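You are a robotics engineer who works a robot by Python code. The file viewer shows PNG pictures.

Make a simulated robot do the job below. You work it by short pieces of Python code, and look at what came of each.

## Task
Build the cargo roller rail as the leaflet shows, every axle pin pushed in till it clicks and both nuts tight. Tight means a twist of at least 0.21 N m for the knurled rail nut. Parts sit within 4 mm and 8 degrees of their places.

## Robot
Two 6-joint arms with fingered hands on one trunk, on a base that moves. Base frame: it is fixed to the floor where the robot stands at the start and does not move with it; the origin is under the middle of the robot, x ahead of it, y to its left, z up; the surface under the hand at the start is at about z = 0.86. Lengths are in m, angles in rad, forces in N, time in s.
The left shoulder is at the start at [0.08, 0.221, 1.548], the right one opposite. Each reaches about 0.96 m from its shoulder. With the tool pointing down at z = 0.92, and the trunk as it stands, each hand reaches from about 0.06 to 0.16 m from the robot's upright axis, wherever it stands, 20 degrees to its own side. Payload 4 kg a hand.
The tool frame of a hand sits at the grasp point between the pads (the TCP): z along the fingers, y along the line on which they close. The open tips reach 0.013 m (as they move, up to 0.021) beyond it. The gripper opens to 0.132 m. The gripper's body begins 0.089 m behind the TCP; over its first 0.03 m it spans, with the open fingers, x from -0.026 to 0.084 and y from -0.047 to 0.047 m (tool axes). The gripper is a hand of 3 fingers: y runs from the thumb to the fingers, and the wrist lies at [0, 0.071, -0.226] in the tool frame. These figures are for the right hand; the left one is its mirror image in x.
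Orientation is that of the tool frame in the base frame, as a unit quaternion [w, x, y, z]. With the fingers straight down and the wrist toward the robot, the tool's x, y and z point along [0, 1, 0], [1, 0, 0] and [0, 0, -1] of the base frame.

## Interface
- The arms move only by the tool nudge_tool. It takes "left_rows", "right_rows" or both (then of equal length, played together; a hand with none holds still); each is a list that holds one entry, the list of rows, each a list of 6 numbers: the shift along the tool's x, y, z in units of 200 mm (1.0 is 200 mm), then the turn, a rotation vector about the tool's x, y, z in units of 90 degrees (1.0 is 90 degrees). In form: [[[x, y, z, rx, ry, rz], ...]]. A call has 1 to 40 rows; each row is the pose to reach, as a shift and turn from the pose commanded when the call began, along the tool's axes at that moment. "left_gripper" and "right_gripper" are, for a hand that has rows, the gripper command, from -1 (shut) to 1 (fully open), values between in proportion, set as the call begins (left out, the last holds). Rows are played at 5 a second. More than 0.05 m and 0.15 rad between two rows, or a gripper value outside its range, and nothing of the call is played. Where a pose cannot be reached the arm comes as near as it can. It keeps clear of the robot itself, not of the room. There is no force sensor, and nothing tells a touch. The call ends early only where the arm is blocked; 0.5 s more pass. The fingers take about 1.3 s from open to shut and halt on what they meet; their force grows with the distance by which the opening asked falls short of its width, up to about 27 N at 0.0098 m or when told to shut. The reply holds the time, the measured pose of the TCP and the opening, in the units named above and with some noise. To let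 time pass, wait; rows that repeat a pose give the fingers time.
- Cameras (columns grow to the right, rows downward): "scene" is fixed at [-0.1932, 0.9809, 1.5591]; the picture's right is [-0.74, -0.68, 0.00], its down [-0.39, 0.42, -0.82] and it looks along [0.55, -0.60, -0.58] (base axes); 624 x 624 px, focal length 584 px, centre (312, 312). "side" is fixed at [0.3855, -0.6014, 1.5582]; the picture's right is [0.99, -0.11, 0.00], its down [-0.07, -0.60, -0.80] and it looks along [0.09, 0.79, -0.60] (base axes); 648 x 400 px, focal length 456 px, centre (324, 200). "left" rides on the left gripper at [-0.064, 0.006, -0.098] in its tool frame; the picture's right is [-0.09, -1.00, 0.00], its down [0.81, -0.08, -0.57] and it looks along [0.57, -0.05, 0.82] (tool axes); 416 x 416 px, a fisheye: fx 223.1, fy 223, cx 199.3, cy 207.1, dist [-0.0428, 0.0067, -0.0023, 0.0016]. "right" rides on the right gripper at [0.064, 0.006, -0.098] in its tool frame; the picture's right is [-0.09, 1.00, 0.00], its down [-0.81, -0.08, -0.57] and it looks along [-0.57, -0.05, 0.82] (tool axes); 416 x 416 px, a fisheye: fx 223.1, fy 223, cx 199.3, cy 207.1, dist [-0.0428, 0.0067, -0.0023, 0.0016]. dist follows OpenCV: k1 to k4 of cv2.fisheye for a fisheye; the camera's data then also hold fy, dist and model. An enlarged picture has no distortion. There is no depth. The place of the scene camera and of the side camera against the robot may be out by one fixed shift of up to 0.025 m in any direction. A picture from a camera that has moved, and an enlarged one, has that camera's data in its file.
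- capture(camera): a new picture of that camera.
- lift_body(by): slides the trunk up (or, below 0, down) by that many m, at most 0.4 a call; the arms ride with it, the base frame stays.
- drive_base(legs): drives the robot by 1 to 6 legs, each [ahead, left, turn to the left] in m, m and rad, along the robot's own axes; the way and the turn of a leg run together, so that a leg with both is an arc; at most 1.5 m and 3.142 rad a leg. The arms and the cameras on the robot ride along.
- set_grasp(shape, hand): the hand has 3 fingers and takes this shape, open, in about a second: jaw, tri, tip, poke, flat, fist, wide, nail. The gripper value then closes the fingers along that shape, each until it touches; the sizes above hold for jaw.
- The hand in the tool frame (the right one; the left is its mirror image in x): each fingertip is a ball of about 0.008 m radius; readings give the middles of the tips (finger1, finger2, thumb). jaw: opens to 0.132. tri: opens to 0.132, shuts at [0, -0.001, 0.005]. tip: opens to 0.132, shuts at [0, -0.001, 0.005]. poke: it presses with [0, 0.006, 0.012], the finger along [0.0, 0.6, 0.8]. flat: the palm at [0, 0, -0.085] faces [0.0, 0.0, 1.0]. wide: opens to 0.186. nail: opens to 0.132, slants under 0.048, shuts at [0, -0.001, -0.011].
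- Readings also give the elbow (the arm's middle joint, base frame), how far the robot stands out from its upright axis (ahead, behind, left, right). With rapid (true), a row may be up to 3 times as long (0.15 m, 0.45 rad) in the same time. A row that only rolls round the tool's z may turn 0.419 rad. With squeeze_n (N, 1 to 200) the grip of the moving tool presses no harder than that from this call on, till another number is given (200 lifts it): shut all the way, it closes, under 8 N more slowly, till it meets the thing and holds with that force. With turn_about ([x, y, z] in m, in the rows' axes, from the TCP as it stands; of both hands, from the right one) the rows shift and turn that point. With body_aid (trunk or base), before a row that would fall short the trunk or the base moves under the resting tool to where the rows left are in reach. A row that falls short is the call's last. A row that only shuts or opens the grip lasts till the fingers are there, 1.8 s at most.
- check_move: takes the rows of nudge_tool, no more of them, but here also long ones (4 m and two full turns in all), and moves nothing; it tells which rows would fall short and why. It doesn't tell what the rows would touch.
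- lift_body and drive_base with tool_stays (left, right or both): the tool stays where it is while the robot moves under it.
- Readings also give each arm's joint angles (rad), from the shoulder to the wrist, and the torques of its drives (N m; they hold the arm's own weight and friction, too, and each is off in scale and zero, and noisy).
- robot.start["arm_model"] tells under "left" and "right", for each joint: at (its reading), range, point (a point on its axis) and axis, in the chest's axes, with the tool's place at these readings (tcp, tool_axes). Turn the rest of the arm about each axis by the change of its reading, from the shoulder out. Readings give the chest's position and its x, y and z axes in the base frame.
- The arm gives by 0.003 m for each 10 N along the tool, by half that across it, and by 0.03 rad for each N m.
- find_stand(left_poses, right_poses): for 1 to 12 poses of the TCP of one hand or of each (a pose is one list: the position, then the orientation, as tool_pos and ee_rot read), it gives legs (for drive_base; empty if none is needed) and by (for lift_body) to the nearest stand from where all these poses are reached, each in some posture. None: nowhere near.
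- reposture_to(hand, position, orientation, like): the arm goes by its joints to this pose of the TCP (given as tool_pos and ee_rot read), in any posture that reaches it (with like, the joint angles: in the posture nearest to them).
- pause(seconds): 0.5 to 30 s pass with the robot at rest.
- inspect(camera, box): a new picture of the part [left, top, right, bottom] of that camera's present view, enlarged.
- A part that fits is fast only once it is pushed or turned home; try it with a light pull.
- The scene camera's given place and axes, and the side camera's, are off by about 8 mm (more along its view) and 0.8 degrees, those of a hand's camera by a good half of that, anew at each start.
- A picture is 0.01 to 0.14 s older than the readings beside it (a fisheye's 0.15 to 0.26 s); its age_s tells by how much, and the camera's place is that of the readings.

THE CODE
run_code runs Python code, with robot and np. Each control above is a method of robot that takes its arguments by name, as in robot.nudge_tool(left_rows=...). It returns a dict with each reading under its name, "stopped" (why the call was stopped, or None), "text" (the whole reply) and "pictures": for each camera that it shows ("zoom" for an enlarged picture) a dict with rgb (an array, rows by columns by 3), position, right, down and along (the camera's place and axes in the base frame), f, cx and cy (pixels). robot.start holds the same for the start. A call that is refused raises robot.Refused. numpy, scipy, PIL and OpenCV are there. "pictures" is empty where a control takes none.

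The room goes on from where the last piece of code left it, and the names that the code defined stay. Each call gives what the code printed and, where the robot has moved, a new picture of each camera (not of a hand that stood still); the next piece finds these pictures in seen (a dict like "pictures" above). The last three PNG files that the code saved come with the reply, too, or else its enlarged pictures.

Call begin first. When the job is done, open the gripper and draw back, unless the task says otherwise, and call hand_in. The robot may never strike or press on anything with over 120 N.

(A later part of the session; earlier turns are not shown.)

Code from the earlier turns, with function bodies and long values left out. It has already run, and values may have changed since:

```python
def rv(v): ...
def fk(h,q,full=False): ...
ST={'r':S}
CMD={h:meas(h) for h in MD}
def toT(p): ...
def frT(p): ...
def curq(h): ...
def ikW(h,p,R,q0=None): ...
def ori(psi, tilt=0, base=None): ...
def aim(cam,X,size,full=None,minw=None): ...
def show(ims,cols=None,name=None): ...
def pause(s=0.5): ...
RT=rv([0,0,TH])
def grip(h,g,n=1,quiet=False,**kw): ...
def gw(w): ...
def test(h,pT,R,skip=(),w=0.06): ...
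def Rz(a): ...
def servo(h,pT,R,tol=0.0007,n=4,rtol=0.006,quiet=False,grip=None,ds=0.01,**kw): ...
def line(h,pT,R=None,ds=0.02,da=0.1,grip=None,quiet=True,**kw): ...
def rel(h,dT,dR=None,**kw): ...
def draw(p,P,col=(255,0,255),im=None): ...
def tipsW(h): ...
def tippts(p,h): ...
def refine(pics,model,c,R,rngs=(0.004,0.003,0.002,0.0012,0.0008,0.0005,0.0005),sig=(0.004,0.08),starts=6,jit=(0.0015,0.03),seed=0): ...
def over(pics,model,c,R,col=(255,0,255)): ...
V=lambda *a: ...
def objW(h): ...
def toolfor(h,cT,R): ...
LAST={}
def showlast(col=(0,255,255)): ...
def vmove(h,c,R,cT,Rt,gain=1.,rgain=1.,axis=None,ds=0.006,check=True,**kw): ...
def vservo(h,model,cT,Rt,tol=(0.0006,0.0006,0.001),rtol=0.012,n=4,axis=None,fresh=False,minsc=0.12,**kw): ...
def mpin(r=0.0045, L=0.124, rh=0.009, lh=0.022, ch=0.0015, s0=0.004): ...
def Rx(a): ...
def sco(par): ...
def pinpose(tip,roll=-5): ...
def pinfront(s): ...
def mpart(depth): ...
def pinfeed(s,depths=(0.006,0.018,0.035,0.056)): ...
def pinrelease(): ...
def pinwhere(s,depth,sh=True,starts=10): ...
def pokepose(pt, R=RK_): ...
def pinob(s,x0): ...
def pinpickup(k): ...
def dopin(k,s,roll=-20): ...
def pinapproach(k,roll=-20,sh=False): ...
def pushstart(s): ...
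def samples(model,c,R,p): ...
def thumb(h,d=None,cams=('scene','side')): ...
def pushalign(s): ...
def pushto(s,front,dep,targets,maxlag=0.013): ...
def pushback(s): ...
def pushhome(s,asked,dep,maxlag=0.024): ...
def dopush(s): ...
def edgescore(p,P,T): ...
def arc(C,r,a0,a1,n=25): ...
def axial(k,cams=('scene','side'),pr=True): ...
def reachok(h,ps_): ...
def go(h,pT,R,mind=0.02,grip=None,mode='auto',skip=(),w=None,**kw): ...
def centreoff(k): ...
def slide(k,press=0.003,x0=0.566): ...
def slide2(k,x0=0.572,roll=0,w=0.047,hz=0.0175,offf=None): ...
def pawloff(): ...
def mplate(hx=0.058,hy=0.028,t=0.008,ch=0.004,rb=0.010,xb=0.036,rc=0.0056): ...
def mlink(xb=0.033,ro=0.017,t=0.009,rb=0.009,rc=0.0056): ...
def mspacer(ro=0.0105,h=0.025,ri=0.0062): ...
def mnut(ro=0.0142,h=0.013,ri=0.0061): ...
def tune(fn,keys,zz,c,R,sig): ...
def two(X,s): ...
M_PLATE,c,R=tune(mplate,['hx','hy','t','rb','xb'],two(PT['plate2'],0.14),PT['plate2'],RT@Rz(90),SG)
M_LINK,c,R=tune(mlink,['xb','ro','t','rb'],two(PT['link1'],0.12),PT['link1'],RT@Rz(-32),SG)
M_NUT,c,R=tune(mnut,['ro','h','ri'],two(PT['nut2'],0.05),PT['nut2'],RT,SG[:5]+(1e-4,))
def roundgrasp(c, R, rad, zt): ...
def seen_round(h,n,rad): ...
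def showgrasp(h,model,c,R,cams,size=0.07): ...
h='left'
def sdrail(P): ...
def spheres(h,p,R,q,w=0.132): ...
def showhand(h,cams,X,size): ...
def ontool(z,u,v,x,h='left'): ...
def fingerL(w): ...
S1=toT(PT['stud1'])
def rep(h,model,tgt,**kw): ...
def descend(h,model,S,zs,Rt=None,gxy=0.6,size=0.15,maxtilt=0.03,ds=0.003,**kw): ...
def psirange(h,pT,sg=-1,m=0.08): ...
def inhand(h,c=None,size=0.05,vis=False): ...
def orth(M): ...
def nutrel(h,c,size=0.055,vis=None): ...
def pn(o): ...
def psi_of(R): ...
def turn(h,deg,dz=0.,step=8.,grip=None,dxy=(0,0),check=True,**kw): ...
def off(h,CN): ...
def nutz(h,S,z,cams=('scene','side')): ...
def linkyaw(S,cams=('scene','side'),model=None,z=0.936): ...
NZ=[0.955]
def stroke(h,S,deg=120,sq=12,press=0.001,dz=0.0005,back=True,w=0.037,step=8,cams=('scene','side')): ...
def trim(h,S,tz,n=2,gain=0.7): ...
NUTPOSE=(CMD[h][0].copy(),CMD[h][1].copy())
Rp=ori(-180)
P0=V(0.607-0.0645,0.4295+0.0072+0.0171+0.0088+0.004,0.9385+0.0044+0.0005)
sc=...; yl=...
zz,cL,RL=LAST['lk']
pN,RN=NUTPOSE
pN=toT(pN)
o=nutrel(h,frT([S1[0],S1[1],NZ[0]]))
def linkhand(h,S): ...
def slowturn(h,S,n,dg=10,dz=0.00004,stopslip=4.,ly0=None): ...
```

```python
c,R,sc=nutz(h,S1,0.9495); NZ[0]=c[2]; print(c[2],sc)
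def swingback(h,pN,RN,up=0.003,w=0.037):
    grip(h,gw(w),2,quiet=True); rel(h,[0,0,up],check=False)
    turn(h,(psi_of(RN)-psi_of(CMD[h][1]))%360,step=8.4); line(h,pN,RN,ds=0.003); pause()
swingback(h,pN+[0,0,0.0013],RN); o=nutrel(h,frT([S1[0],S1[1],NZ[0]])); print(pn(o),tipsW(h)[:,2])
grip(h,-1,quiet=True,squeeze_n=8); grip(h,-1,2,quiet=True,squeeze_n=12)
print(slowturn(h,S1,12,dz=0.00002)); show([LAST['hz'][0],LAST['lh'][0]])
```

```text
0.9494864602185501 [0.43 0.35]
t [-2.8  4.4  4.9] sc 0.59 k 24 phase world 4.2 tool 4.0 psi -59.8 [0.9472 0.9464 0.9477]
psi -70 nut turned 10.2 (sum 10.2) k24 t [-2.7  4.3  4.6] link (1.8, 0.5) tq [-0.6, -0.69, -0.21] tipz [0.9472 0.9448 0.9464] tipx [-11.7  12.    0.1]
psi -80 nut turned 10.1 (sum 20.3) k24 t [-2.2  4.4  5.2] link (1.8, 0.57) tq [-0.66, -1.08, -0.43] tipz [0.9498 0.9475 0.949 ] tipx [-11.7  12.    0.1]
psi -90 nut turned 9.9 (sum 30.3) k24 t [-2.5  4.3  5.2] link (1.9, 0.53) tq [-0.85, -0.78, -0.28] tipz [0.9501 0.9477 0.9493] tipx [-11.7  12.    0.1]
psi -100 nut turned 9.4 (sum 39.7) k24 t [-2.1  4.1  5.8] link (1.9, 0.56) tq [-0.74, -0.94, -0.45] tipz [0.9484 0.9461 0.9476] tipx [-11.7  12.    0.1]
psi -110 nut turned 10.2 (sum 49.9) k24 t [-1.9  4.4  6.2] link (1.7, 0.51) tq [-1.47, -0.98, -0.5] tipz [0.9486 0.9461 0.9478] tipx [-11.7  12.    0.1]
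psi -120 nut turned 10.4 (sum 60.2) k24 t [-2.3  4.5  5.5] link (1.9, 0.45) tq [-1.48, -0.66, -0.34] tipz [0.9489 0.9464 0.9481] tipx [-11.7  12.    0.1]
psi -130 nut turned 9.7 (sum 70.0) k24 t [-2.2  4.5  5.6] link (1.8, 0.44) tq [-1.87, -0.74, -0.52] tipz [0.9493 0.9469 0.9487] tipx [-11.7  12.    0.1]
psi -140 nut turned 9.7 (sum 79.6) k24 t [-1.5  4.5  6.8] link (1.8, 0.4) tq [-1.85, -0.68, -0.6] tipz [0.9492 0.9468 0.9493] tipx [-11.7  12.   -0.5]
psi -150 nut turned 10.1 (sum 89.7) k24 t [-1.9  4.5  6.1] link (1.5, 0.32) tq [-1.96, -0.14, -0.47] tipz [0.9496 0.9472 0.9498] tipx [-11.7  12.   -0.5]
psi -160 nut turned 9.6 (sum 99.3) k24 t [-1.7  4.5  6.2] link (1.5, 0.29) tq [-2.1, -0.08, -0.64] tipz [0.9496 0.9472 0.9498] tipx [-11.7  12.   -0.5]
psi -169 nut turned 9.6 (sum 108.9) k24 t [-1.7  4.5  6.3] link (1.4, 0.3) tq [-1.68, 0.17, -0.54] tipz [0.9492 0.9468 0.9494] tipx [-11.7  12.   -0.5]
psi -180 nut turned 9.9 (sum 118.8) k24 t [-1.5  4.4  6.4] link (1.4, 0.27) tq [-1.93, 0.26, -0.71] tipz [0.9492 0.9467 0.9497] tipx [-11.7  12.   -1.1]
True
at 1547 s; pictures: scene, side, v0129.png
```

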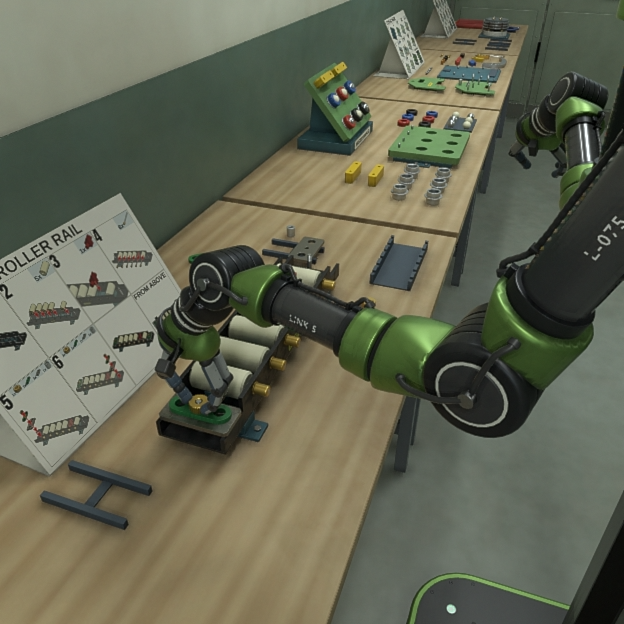

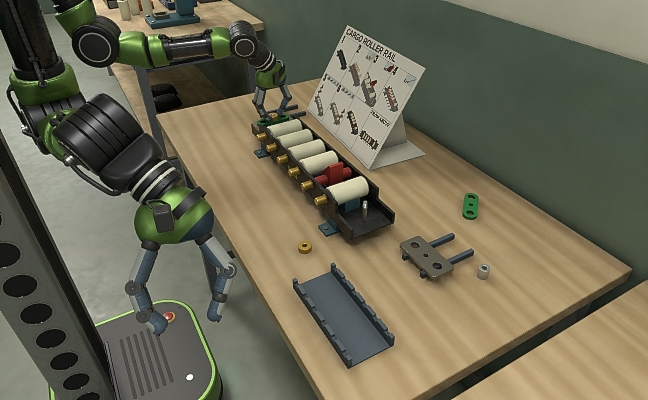

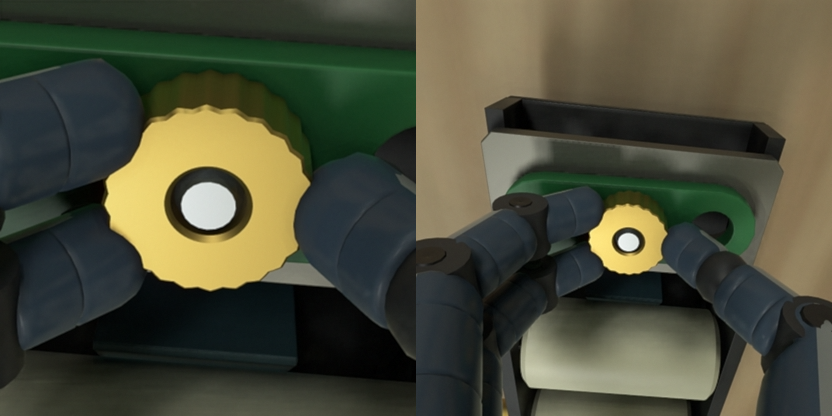

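```python
c,R,sc=nutz(h,S1,0.949); NZ[0]=c[2]; print(c[2],sc)
swingback(h,pN+[0,0,0.0010],RN); o=nutrel(h,frT([S1[0],S1[1],NZ[0]])); print(pn(o),tipsW(h)[:,2])
grip(h,-1,quiet=True,squeeze_n=8); grip(h,-1,2,quiet=True,squeeze_n=14)
print(slowturn(h,S1,12,dz=0.00002)); show([LAST['hz'][0],LAST['lh'][0]])
```

```text
0.9489984455505989 [0.43 0.36]
t [-2.4  4.2  7.1] sc 0.61 k 24 phase world 5.2 tool 5.0 psi -59.9 [0.9479 0.9484 0.9495]
psi -70 nut turned 7.5 (sum 7.5) k24 t [-2.6  4.5  6.5] link (1.3, 0.51) tq [-0.86, -0.12, 0.0] tipz [0.9481 0.948  0.9497] tipx [-11.5  12.   -1.1]
psi -80 nut turned 8.5 (sum 16.1) k24 t [-2.6  4.7  6.7] link (1.2, 0.57) tq [-1.03, -0.93, -0.31] tipz [0.9488 0.9482 0.9499] tipx [-12.3  12.   -1.1]
psi -90 nut turned 7.2 (sum 23.2) k24 t [-3.   4.7  6.5] link (1.2, 0.53) tq [-1.11, -0.83, -0.4] tipz [0.9484 0.9478 0.9491] tipx [-12.3  12.5   0.3]
psi -99 nut turned 4.8 (sum 28.1) k24 t [-3.5  4.2  6.7] link (1.3, 0.56) tq [-0.76, -1.1, -0.65] tipz [0.9489 0.9496 0.9494] tipx [-12.3  12.7   0.3]
False
at 1562 s; pictures: scene, left, side, v0130.png
```

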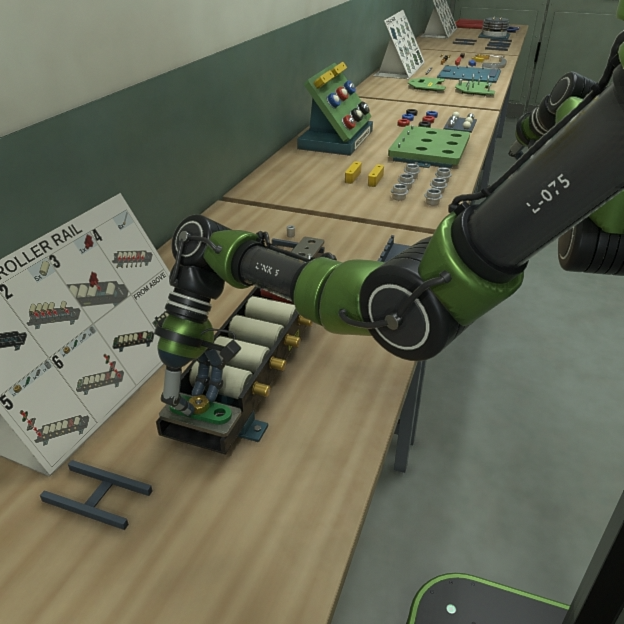

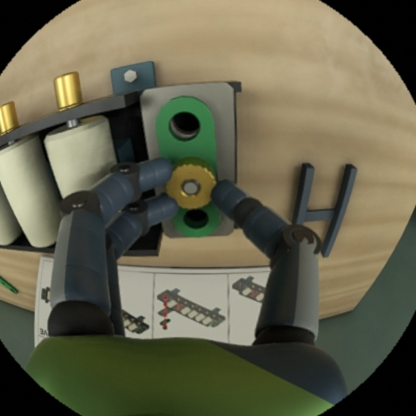

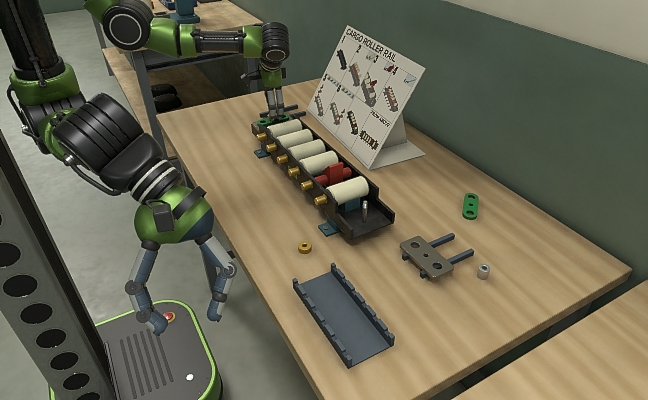

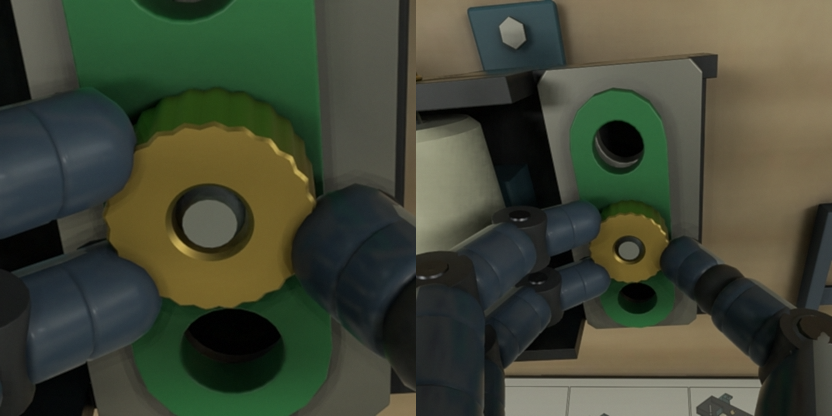

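```python
grip(h,gw(0.037),2,quiet=True); pause(); print('free tq',ST['r']['left_joint torques'])
turn(h,-70-psi_of(CMD[h][1]),step=8)
NZ[0]=0.9489; trim(h,S1,0.0042,n=3)
pause(); print('free tq',ST['r']['left_joint torques'],pn(nutrel(h,frT([S1[0],S1[1],NZ[0]]))))
grip(h,-1,quiet=True,squeeze_n=8); grip(h,-1,3,squeeze_n=200)
print(slowturn(h,S1,6,dg=8,dz=0.,stopslip=6.8)); show([LAST['hz'][0],LAST['lh'][0]])
```

```text
free tq [0.86, 17.84, 1.69, 7.78, -0.85, -0.25, -0.11]
  trim 1 [-0.3 -0.2 -0.2] tips [0.9446 0.9465 0.9483]
free tq [0.94, 19.02, 1.55, 7.52, -0.8, -0.49, -0.06] t [-1.6  4.3  4.6] sc 0.54 k 24 phase world 7.6 tool 2.5 psi -69.9
w 0.018 [[-0.0119, 0.0159, 0.0044], [0.012, 0.0158, 0.0051], [0.0001, -0.015, 0.0028]]
psi -77 nut turned 6.2 (sum 6.2) k24 t [-1.6  4.2  4.7] link (3.1, 0.53) tq [-0.74, -0.61, -0.33] tipz [0.9472 0.9459 0.9484] tipx [-11.9  12.5   0.1]
psi -86 nut turned 7.8 (sum 14.1) k15 t [-1.5  4.3  4.5] link (3.2, 0.51) tq [-0.82, -0.53, -0.18] tipz [0.9455 0.9465 0.9475] tipx [-12.   12.    0.1]
psi -94 nut turned 5.2 (sum 19.3) k24 t [-1.9  4.8  4.4] link (2.8, 0.51) tq [-0.56, -0.66, -0.42] tipz [0.9459 0.9466 0.9472] tipx [-12.5  11.8   0.2]
psi -101 nut turned 4.2 (sum 23.4) k23 t [-1.6  5.4  4.4] link (1.9, 0.48) tq [-0.5, -1.13, -0.72] tipz [0.9463 0.947  0.9481] tipx [-12.5  11.8   0.2]
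psi -110 nut turned 0.7 (sum 24.1) k24 t [-2.4  5.4  4.4] link (1.9, 0.49) tq [-0.67, -1.21, -0.6] tipz [0.9466 0.9471 0.9485] tipx [-12.5  12.2   0.2]
False
at 1578 s; pictures: scene, left, side, v0131.png
```

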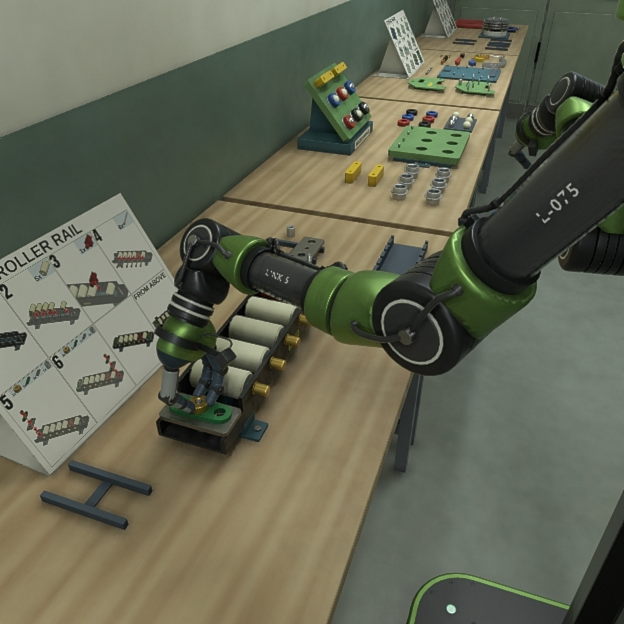

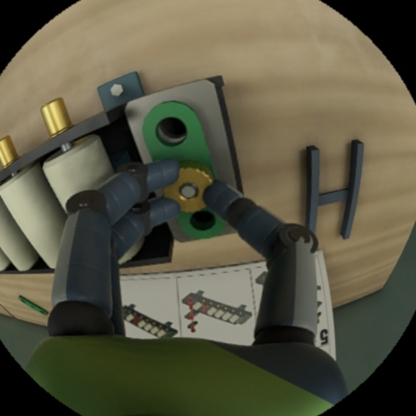

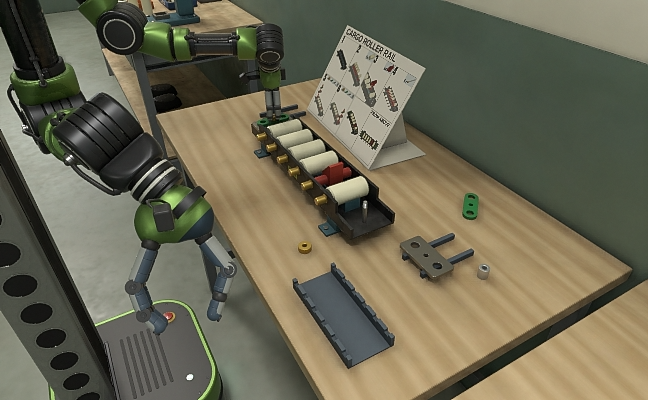

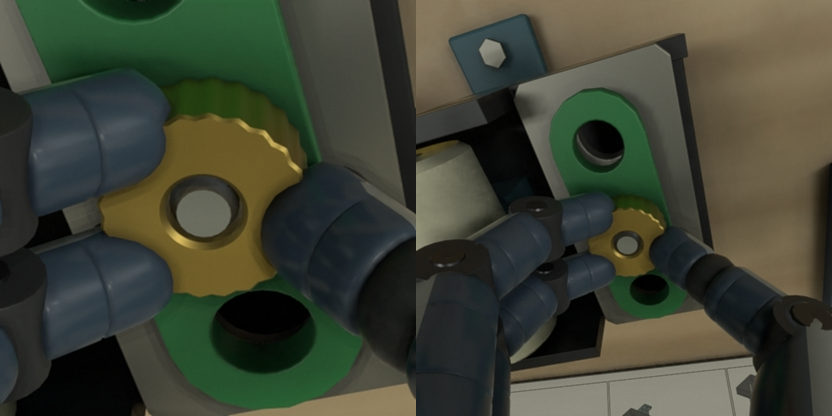

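```python
def twist(h,q,tq):
    p,R,ps,ax=fk(h,np.array(q),True); M=np.linalg.solve(ax[3:],np.array(tq[-3:])); r=p-ps[4]; r/=np.linalg.norm(r); return float(M@r/(r@R[:,2]))
def qat(psi):
    R=Rz(psi+60)@RN; return [q for q in ikW(h,frT(pN),R) if q[4]<0][0]
D={'A free':dict(zip(range(-70,-181,-10),[[-0.73,-0.71,-0.22],[-0.76,-0.6,-0.18],[-0.87,-0.63,-0.19],[-1.33,-0.88,-0.35],[-1.5,-0.9,-0.44],[-1.58,0.26,0.0],[-1.55,0.32,0.02],[-2.1,0.47,-0.16],[-1.65,0.61,-0.16],[-1.87,0.42,-0.39],[-1.58,0.58,-0.42],[-1.54,0.78,-0.47]])),
'B':dict(zip(range(-70,-181,-10),[[-0.6,-0.69,-0.21],[-0.66,-1.08,-0.43],[-0.85,-0.78,-0.28],[-0.74,-0.94,-0.45],[-1.47,-0.98,-0.5],[-1.48,-0.66,-0.34],[-1.87,-0.74,-0.52],[-1.85,-0.68,-0.6],[-1.96,-0.14,-0.47],[-2.1,-0.08,-0.64],[-1.68,0.17,-0.54],[-1.93,0.26,-0.71]])),
'C':{-70:[-0.86,-0.12,0.0],-80:[-1.03,-0.93,-0.31],-90:[-1.11,-0.83,-0.4],-100:[-0.76,-1.1,-0.65]},
'open':{-100:[-0.85,-0.25,-0.11],-70:[-0.8,-0.49,-0.06]},
'D':{-78:[-0.74,-0.61,-0.33],-86:[-0.82,-0.53,-0.18],-94:[-0.56,-0.66,-0.42],-102:[-0.5,-1.13,-0.72],-110:[-0.67,-1.21,-0.6]}}
for k,d in D.items(): print(k,{p:round(twist(h,qat(p),t),2) for p,t in d.items()})
def tw(h,n=4):
    v=[]
    for i in range(n): pause(); v.append(twist(h,curq(h),ST['r'][h+'_joint torques']))
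    return np.round(v,2)
print('now',tw(h))
```

```text
A free {-70: 0.19, -80: 0.12, -90: 0.07, -100: 0.1, -110: 0.09, -120: 0.04, -130: -0.05, -140: -0.02, -150: -0.02, -160: -0.04, -170: -0.0, -180: -0.02}
B {-70: 0.15, -80: 0.18, -90: 0.1, -100: 0.13, -110: 0.12, -120: 0.01, -130: 0.03, -140: 0.05, -150: -0.02, -160: 0.02, -170: 0.01, -180: 0.02}
C {-70: 0.18, -80: 0.19, -90: 0.24, -100: 0.26}
open {-100: 0.08, -70: 0.11}
D {-78: 0.28, -86: 0.12, -94: 0.22, -102: 0.28, -110: 0.11}
now [0.08 0.05 0.06 0.05]
at 1580 s; pictures: scene, side
```

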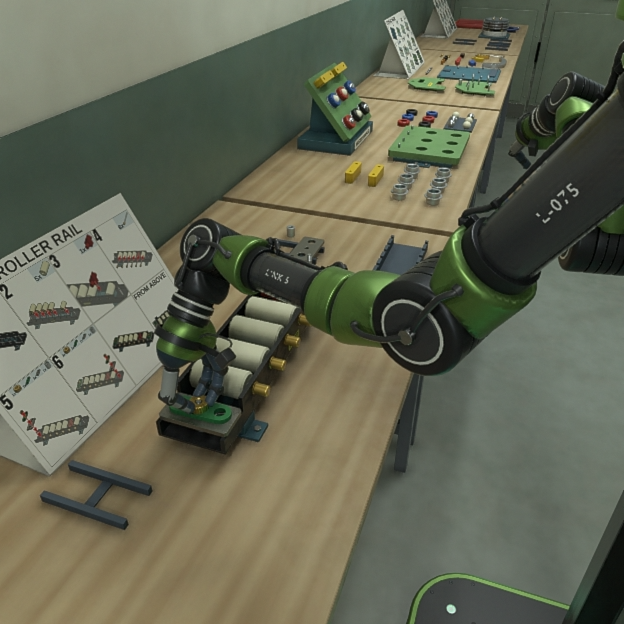

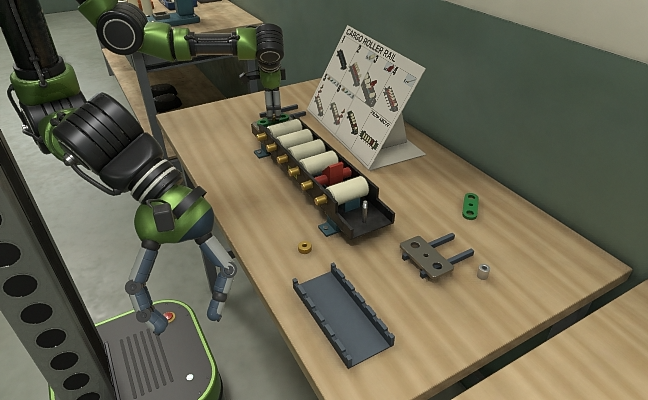

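```python
CN=frT([S1[0],S1[1],0.9489]); zz=two(CN,0.06)+[aim('left',CN,0.07)]
show([draw(z,np.r_[tippts(z,h),samples(M_NUT,CN,RT,z)[0]],(255,0,0)) for z in zz])
print(ST['r']['text'])
```

```text
clock: 1579.8
left_tool_pos: [0.3567, 0.6238, 0.9513]
left_ee_rot: [0.004, 1.0, 0.03, -0.004]
left_grip_width: 0.017
left_shape: jaw
left_fingertips: [[-0.0125, 0.0163, 0.0049], [0.0122, 0.0141, 0.0042], [0.0002, -0.0141, 0.0027]]
left_joint angles: [-0.377, 0.419, 0.0, 1.108, -0.691, -1.557, -1.524]
left_joint torques: [-0.03, 16.1, 1.61, 7.98, -0.68, -1.32, -0.59]
left_elbow: [0.0191, 0.5453, 1.2294]
right_tool_pos: [0.2509, -0.2392, 1.1135]
right_ee_rot: [0.241, 0.729, -0.594, 0.241]
right_grip_width: 0.0457
right_shape: jaw
right_fingertips: [[0.0117, 0.0318, 0.007], [-0.0117, 0.0308, 0.0048], [-0.0001, -0.0318, 0.0041]]
right_joint angles: [1.41, -0.202, 0.0, 2.203, 0.412, -1.203, 1.695]
right_joint torques: [0.68, 6.69, 2.04, 8.66, 0.0, 0.33, 0.07]
right_elbow: [-0.0108, 0.1641, 1.185]
trunk travel left (down, up): [-0.813, 0.027]
robot x, y, heading: [-0.1546, 0.3043, 0.407]
stands out: [0.639, 0.29, 0.313, 0.685]
chest position: [-0.1493, 0.3048, 1.5592]
chest axes: [[0.9175, 0.3976, -0.0028], [-0.3976, 0.9175, 0.0008], [0.0029, 0.0004, 1.0]]
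at 1580 s; pictures: v0132.png
```

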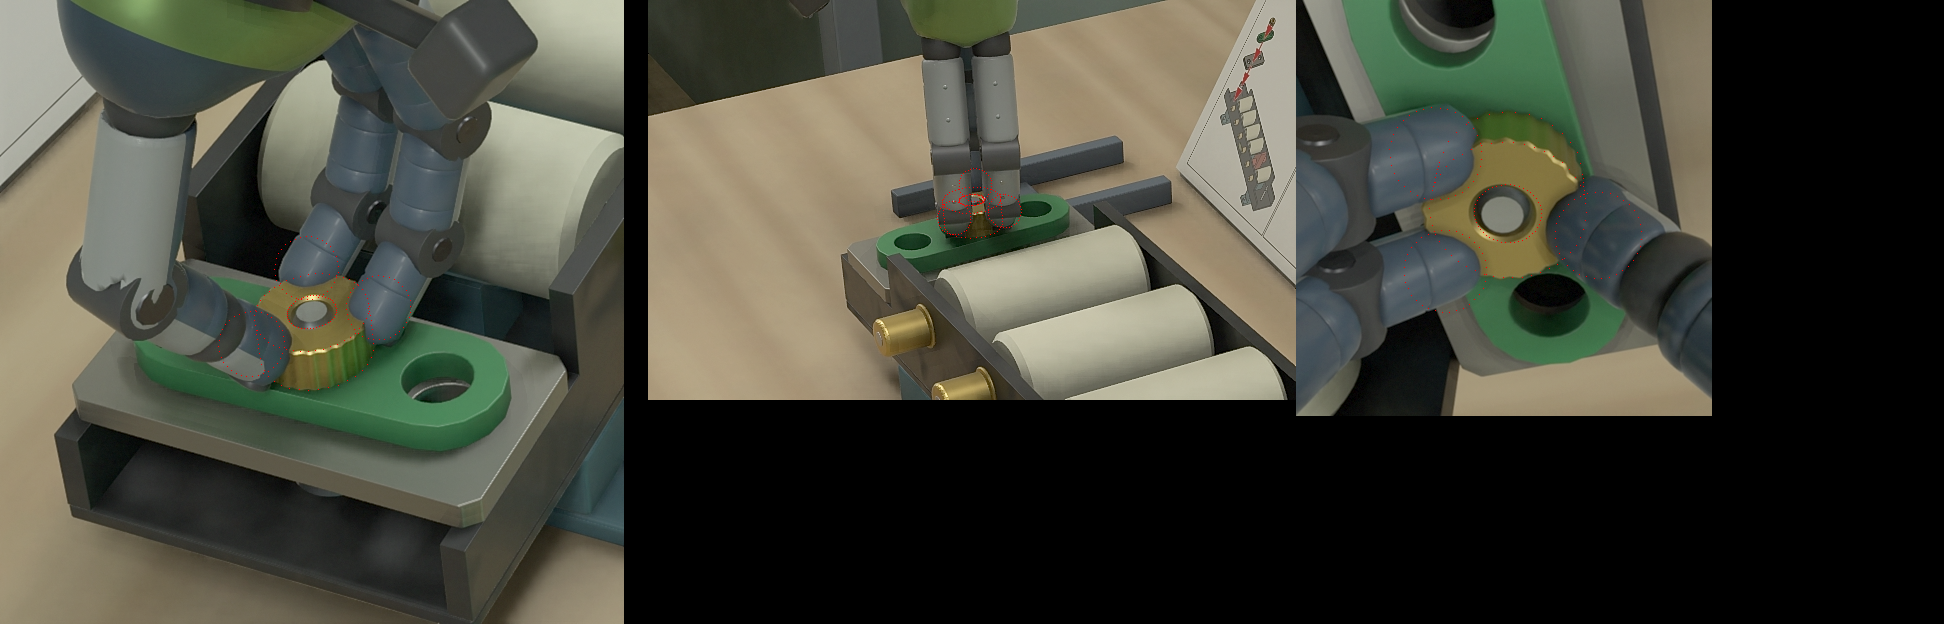

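```python
grip(h,gw(0.037),2,quiet=True); rel(h,[0,0,0.003],check=False)
def setaxis(h,A,R,**kw): return line(h,toT(A-R@V(0,0.0022,0.0022)),R,**kw)
A=CMD[h][0]+CMD[h][1]@V(0,0.0022,0.0022)
Rtl=ori(-82)@rv([-0.045,0,0]); setaxis(h,A,Rtl); pause()
print(pn(nutrel(h,CN)),tipsW(h)[:,2],linkhand(h,S1))
trim(h,S1,0.004,n=2); trim(h,S1,0.002,n=3,gain=0.6)
print(pn(nutrel(h,CN)),linkhand(h,S1),'twist free',tw(h,2))
grip(h,-1,quiet=True,squeeze_n=8); grip(h,-1,3,squeeze_n=18); pause(); print(pn(nutrel(h,CN)),tipsW(h)[:,2],tw(h,2))
zz=two(CN,0.06)+[aim('left',CN,0.07)]
show([draw(z,np.r_[tippts(z,h),samples(M_NUT,CN,RT,z)[0]],(255,0,0)) for z in zz])
```

```text
t [-0.7  4.4  7.7] sc 0.61 k 24 phase world 11.6 tool 3.6 psi -82.0 [0.9498 0.9513 0.9482] (2.0, 0.64)
  trim 2 [-0.1 -0.  -0.4] tips [0.9468 0.9483 0.9454]
  trim 2 [-0.7  0.1 -0. ] tips [0.944  0.9455 0.9426]
t [-1.9  3.9  2. ] sc 0.59 k 24 phase world 12.0 tool 3.7 psi -81.7 (2.3, 0.6) twist free [0.12 0.12]
w 0.0187 [[-0.0121, 0.0166, 0.0049], [0.0122, 0.017, 0.0043], [-0.0008, -0.0141, 0.0028]]
t [-1.7  5.5  3.9] sc 0.53 k 24 phase world 9.3 tool 1.1 psi -81.7 [0.9464 0.9469 0.9469] [0.11 0.12]
at 1594 s; pictures: scene, left, side, v0133.png
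```

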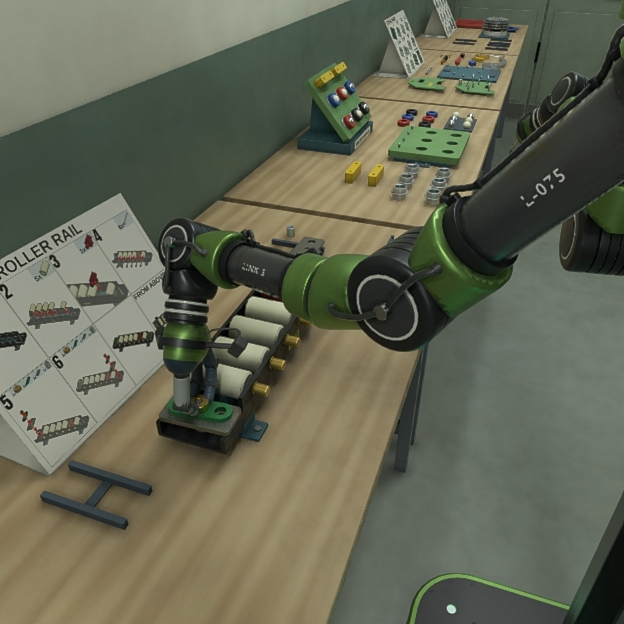

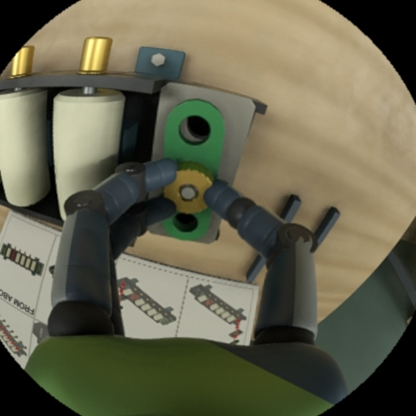

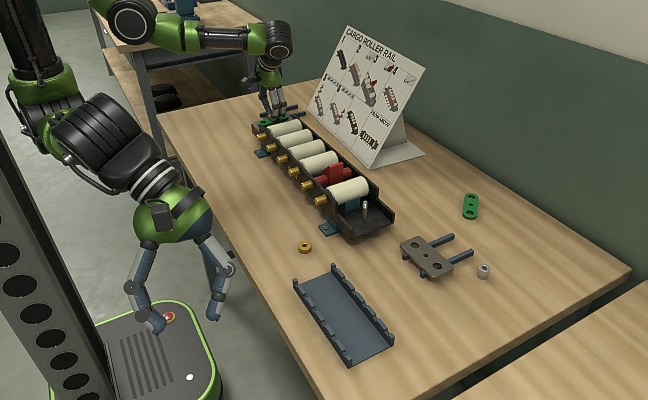

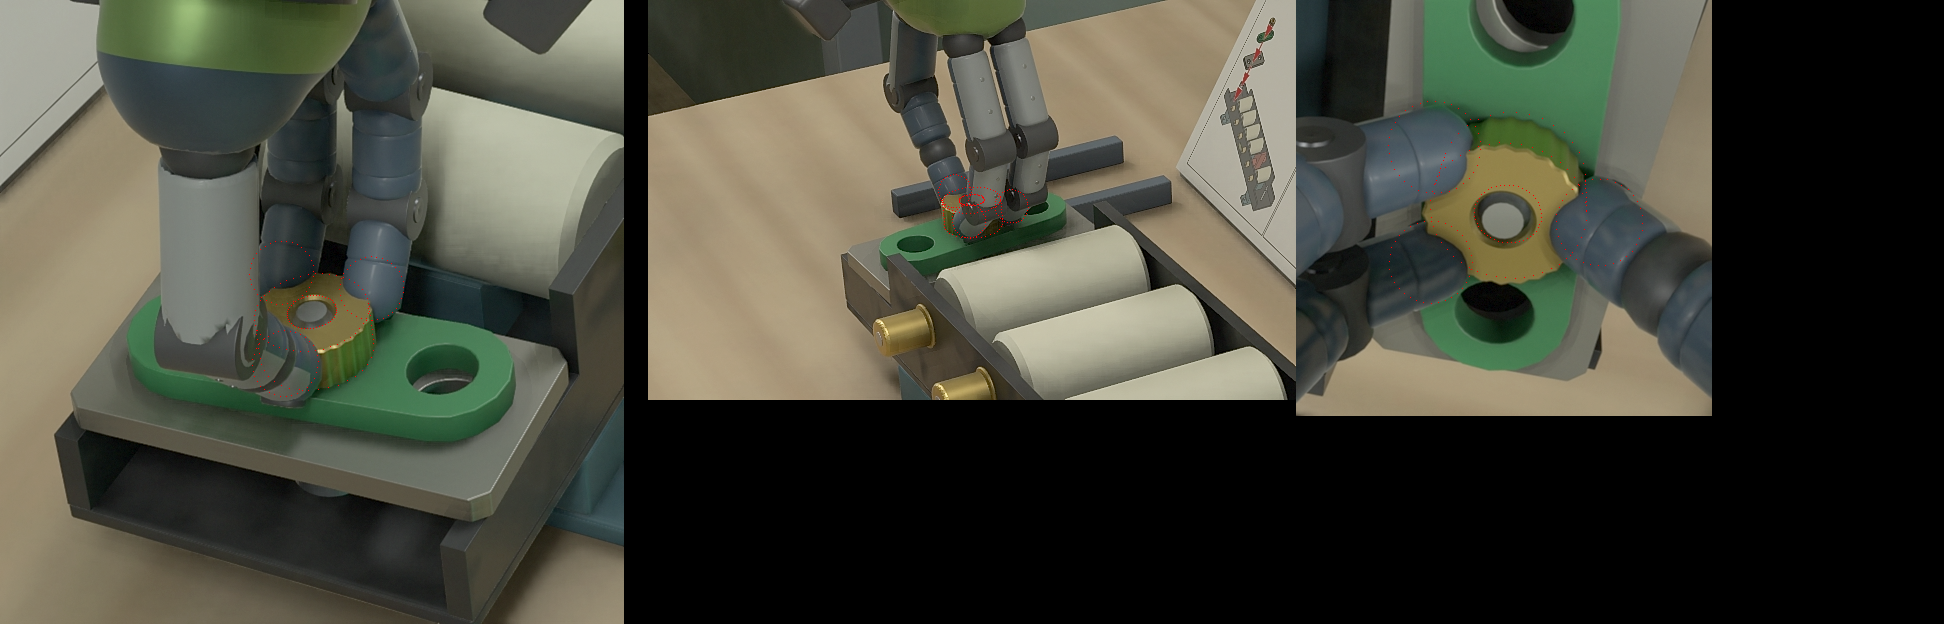

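```python
def wrench(h,q,dtau):
    p,R,ps,ax=fk(h,np.array(q),True); P=p+R@V(0,0.0022,0.004); J=np.c_[np.cross(ax,P-ps),ax]
    W=np.linalg.solve(J,dtau); return R.T@W[:3],R.T@W[3:]
def tq6(h): t=ST['r'][h+'_joint torques']; return np.array(t[:2]+t[3:])
def twistrun(h,deg,step=4,n=7,**kw):
    T=[]; turn(h,-deg,step=step,**kw); t0=ST['r']['clock']; T.append((0,tq6(h)))
    for i in range(n): pause(); T.append((ST['r']['clock']-t0,tq6(h)))
    base=np.mean([t for _,t in T[-3:]],0); q=curq(h)
    for t,x in T:
        F,M=wrench(h,q,x-base); print('  t %.1f'%t,'wrist-line %.2f'%twist(h,q,x),'rel. to relaxed: F',F.round(1),'M',M.round(2))
print(linkhand(h,S1),linkyaw(S1))
a=nutrel(h,CN); twistrun(h,16); b=nutrel(h,CN); print(pn(a)); print(pn(b)); print(linkhand(h,S1),ST['r']['left_fingertips']); show([LAST['hz'][0],LAST['lh'][0]])
```

```text
(7.5, 0.5) (7.2, array([0.33, 0.4 ]))
  t 0.0 wrist-line 0.19 rel. to relaxed: F [-7.   0.9 -3.4] M [-0.7  -0.15  0.21]
  t 0.6 wrist-line -0.04 rel. to relaxed: F [-9.2 -1.1 -6.6] M [-0.41  1.28  0.42]
  t 1.1 wrist-line -0.01 rel. to relaxed: F [-8.5 -0.9 -7.6] M [-0.57  0.91  0.33]
  t 1.6 wrist-line 0.00 rel. to relaxed: F [2.2 0.5 1. ] M [ 0.21 -0.65 -0.1 ]
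  t 2.1 wrist-line -0.06 rel. to relaxed: F [0.3 0.2 0.1] M [ 0.03 -0.07  0.  ]
  t 2.6 wrist-line -0.08 rel. to relaxed: F [-0.1  0.  -0.1] M [-0.    0.03  0.01]
  t 3.1 wrist-line -0.07 rel. to relaxed: F [-0.5 -0.  -0.3] M [-0.03  0.11  0.05]
  t 3.6 wrist-line -0.10 rel. to relaxed: F [0.5 0.  0.4] M [ 0.04 -0.13 -0.06]
t [-1.8  5.4  4. ] sc 0.52 k 24 phase world 9.9 tool 1.7 psi -81.7
t [5.  5.8 3.8] sc 0.53 k 23 phase world 0.2 tool 8.1 psi -97.9
(-3.9, 0.5) [[-0.0122, 0.0038, 0.0], [0.0121, 0.0198, 0.0046], [-0.0003, -0.0125, 0.0016]]
at 1599 s; pictures: scene, left, side, v0134.png
```

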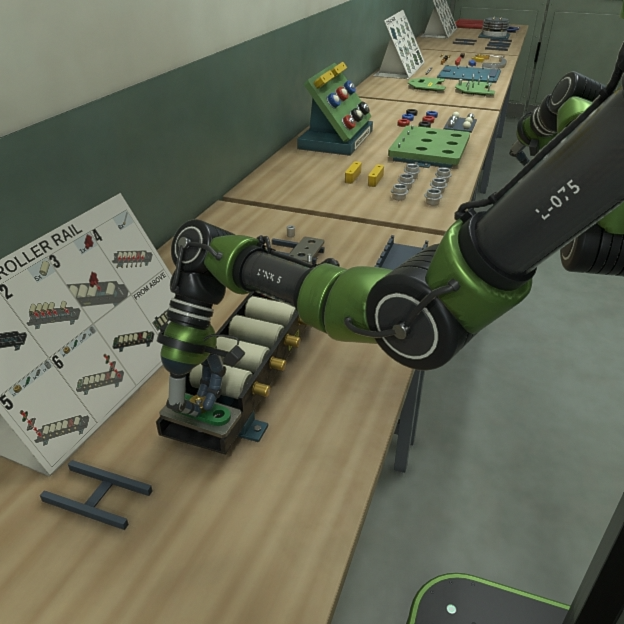

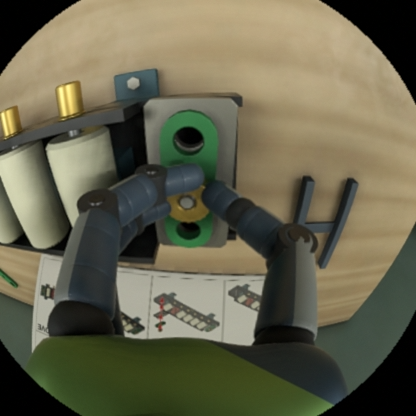

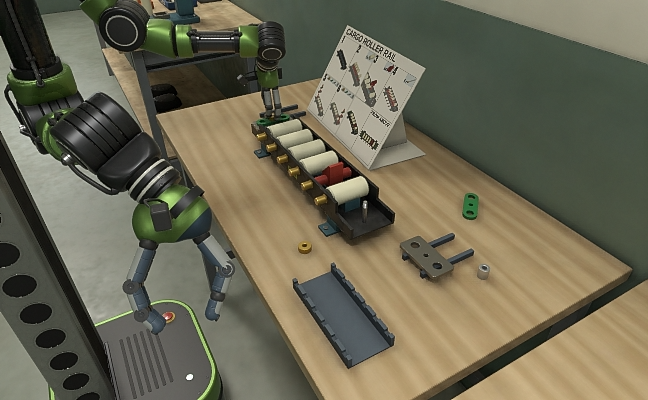

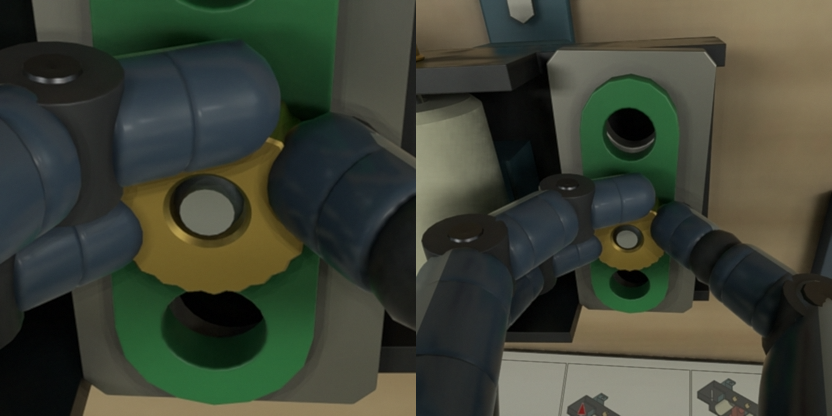

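```python
grip(h,gw(0.040),3); rel(h,[0,0,0.006],check=False); pause(); print(pn(nutrel(h,CN)))
rel(h,[0,0,0.05],ds=0.01); line(h,[S1[0],S1[1],1.03],ori(-160),da=0.12); pause()
print('link',linkyaw(S1),toT(LAST['lk'][1])); a=over(LAST['lk'][0],M_LINK,*LAST['lk'][1:])
print('plate',linkyaw(S1,model=M_PLATE,z=0.927),toT(LAST['lk'][1])); c,R,sc=nutz(h,S1,0.9489); print(toT(c),sc)
show(a); show(two(CN-[0,0,0.008],0.04))
```

```text
w 0.0407 [[-0.0121, 0.03, 0.0052], [0.0121, 0.0281, 0.0049], [-0.0005, -0.029, 0.0044]]
t [-0.   3.3  8.4] sc 0.69 k 24 phase world 14.8 tool 7.6 psi -97.8
link (-4.0, array([0.57, 0.48])) [0.5709 0.4288 0.9359]
plate (-2.9, array([0.61, 0.16])) [0.5714 0.4294 0.9265]
[0.5715 0.429  0.9489] [0.5  0.44]
at 1607 s; pictures: scene, left, side, v0135.png, v0136.png
```

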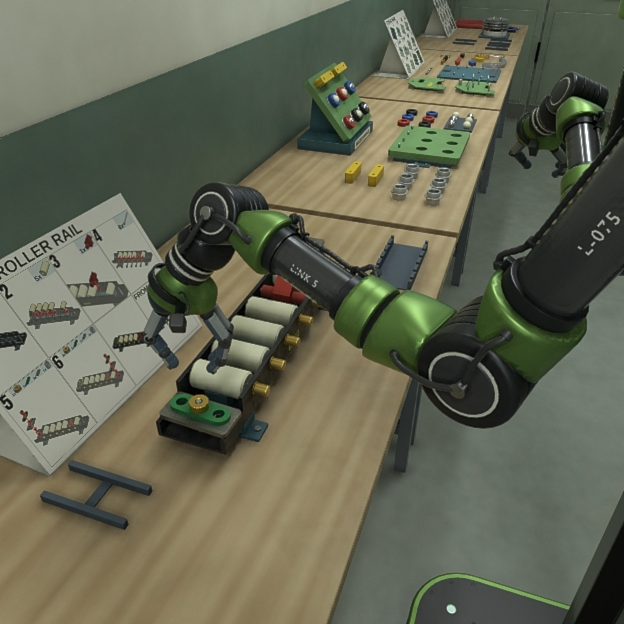

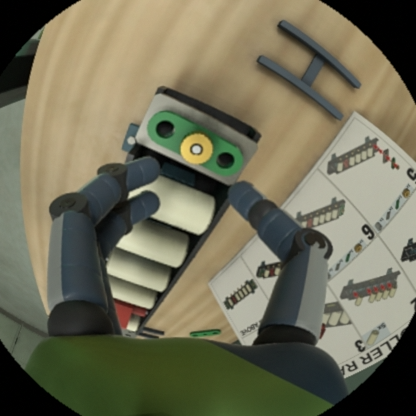

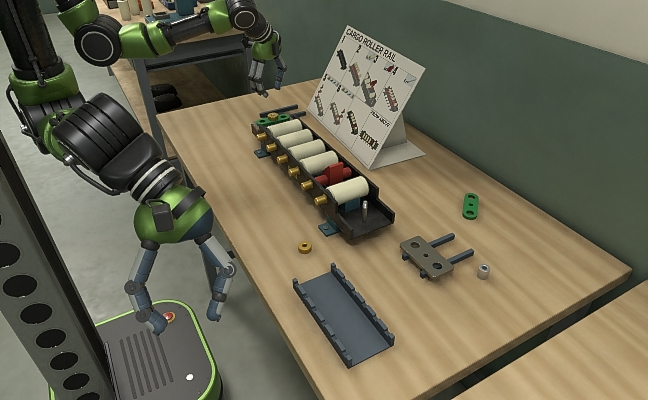

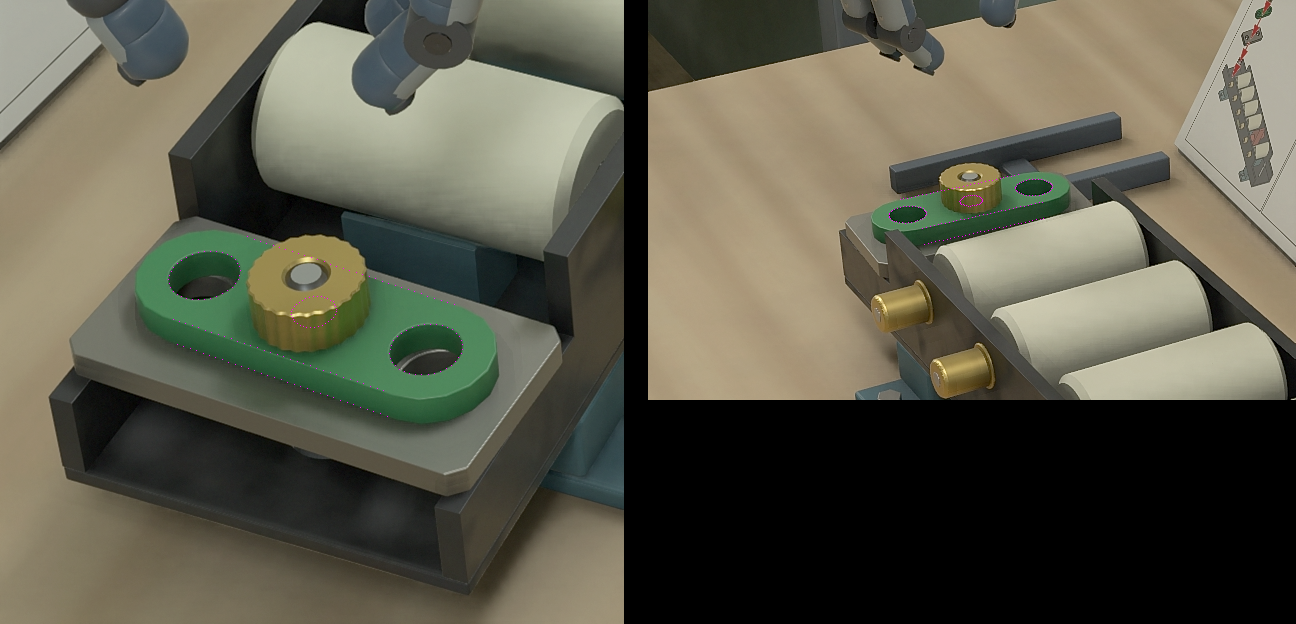

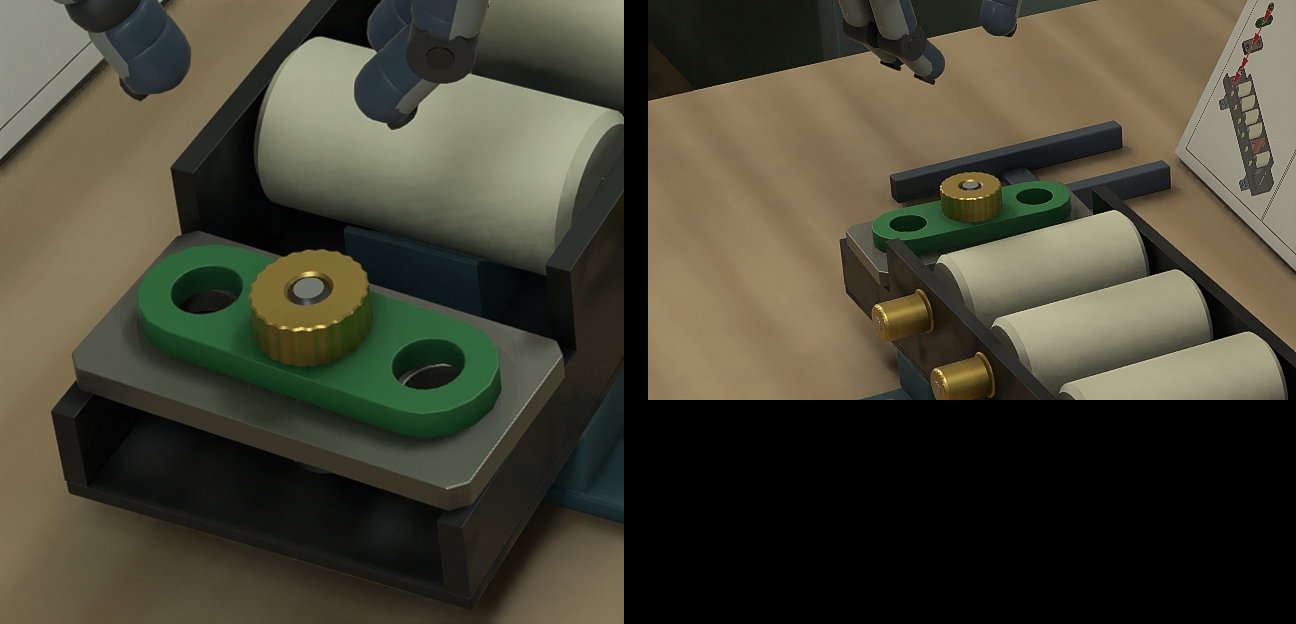

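```python
grip(h,gw(0.114),3,squeeze_n=200)
Rp=ori(-178); pause(); tt=np.array(ST['r']['left_fingertips'][2]); print(tt)
def thumbpose(P,R): return np.asarray(P)-toT(R@V(0,-0.0655,0.0044))
Pth=V(S1[0]+0.004,S1[1]-0.0265,0.9455)
print(test(h,thumbpose(Pth,Rp),Rp,w=0.114),test(h,thumbpose(Pth+[-0.015,0.012,0],Rp),Rp,w=0.114,skip=['link1']))
go(h,thumbpose(Pth+[0,0,0.05],Rp),Rp); line(h,thumbpose(Pth+[0,0,0.006],Rp),Rp,ds=0.008); servo(h,thumbpose(Pth,Rp),Rp,n=3)
print(toT(tipsW(h)[2]),pn(nutrel(h,CN)))
zz=two(CN,0.06)+[aim('left',CN,0.07)]
show([draw(z,np.r_[tippts(z,h),samples(M_NUT,CN,RT,z)[0]],(255,0,0)) for z in zz])
```

```text
w 0.1132 [[-0.0122, 0.0652, 0.0048], [0.0123, 0.0648, 0.0054], [0.0002, -0.0661, 0.0041]]
[ 0.0002 -0.0661  0.0041]
((0.005, 'link1'), 24, 0.38, [-0.4, 0.09, 1.55, -0.32, -1.01, -2.62]) ((0.004, 'stud1'), 25, 0.36, [-0.39, 0.04, 1.61, -0.31, -1.02, -2.64])
left at [0.5105 0.4031 0.9999] err mm [0.7 2.8 0. ] rot [0.002 0.001 0.   ] w 0.1132
servo 3 at [0.5095 0.4006 0.9512] err [-0.4  0.3  1.3] rot [ 2.  1. -1.] cmd-tgt [-0.7 -0.8 -1.6]
[0.5755 0.4027 0.947 ] t [-26.8 -61.5   3.3] sc 0.61 k 24 phase world 14.6 tool 12.7 psi -178.0
at 1615 s; pictures: scene, left, side, v0137.png
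```

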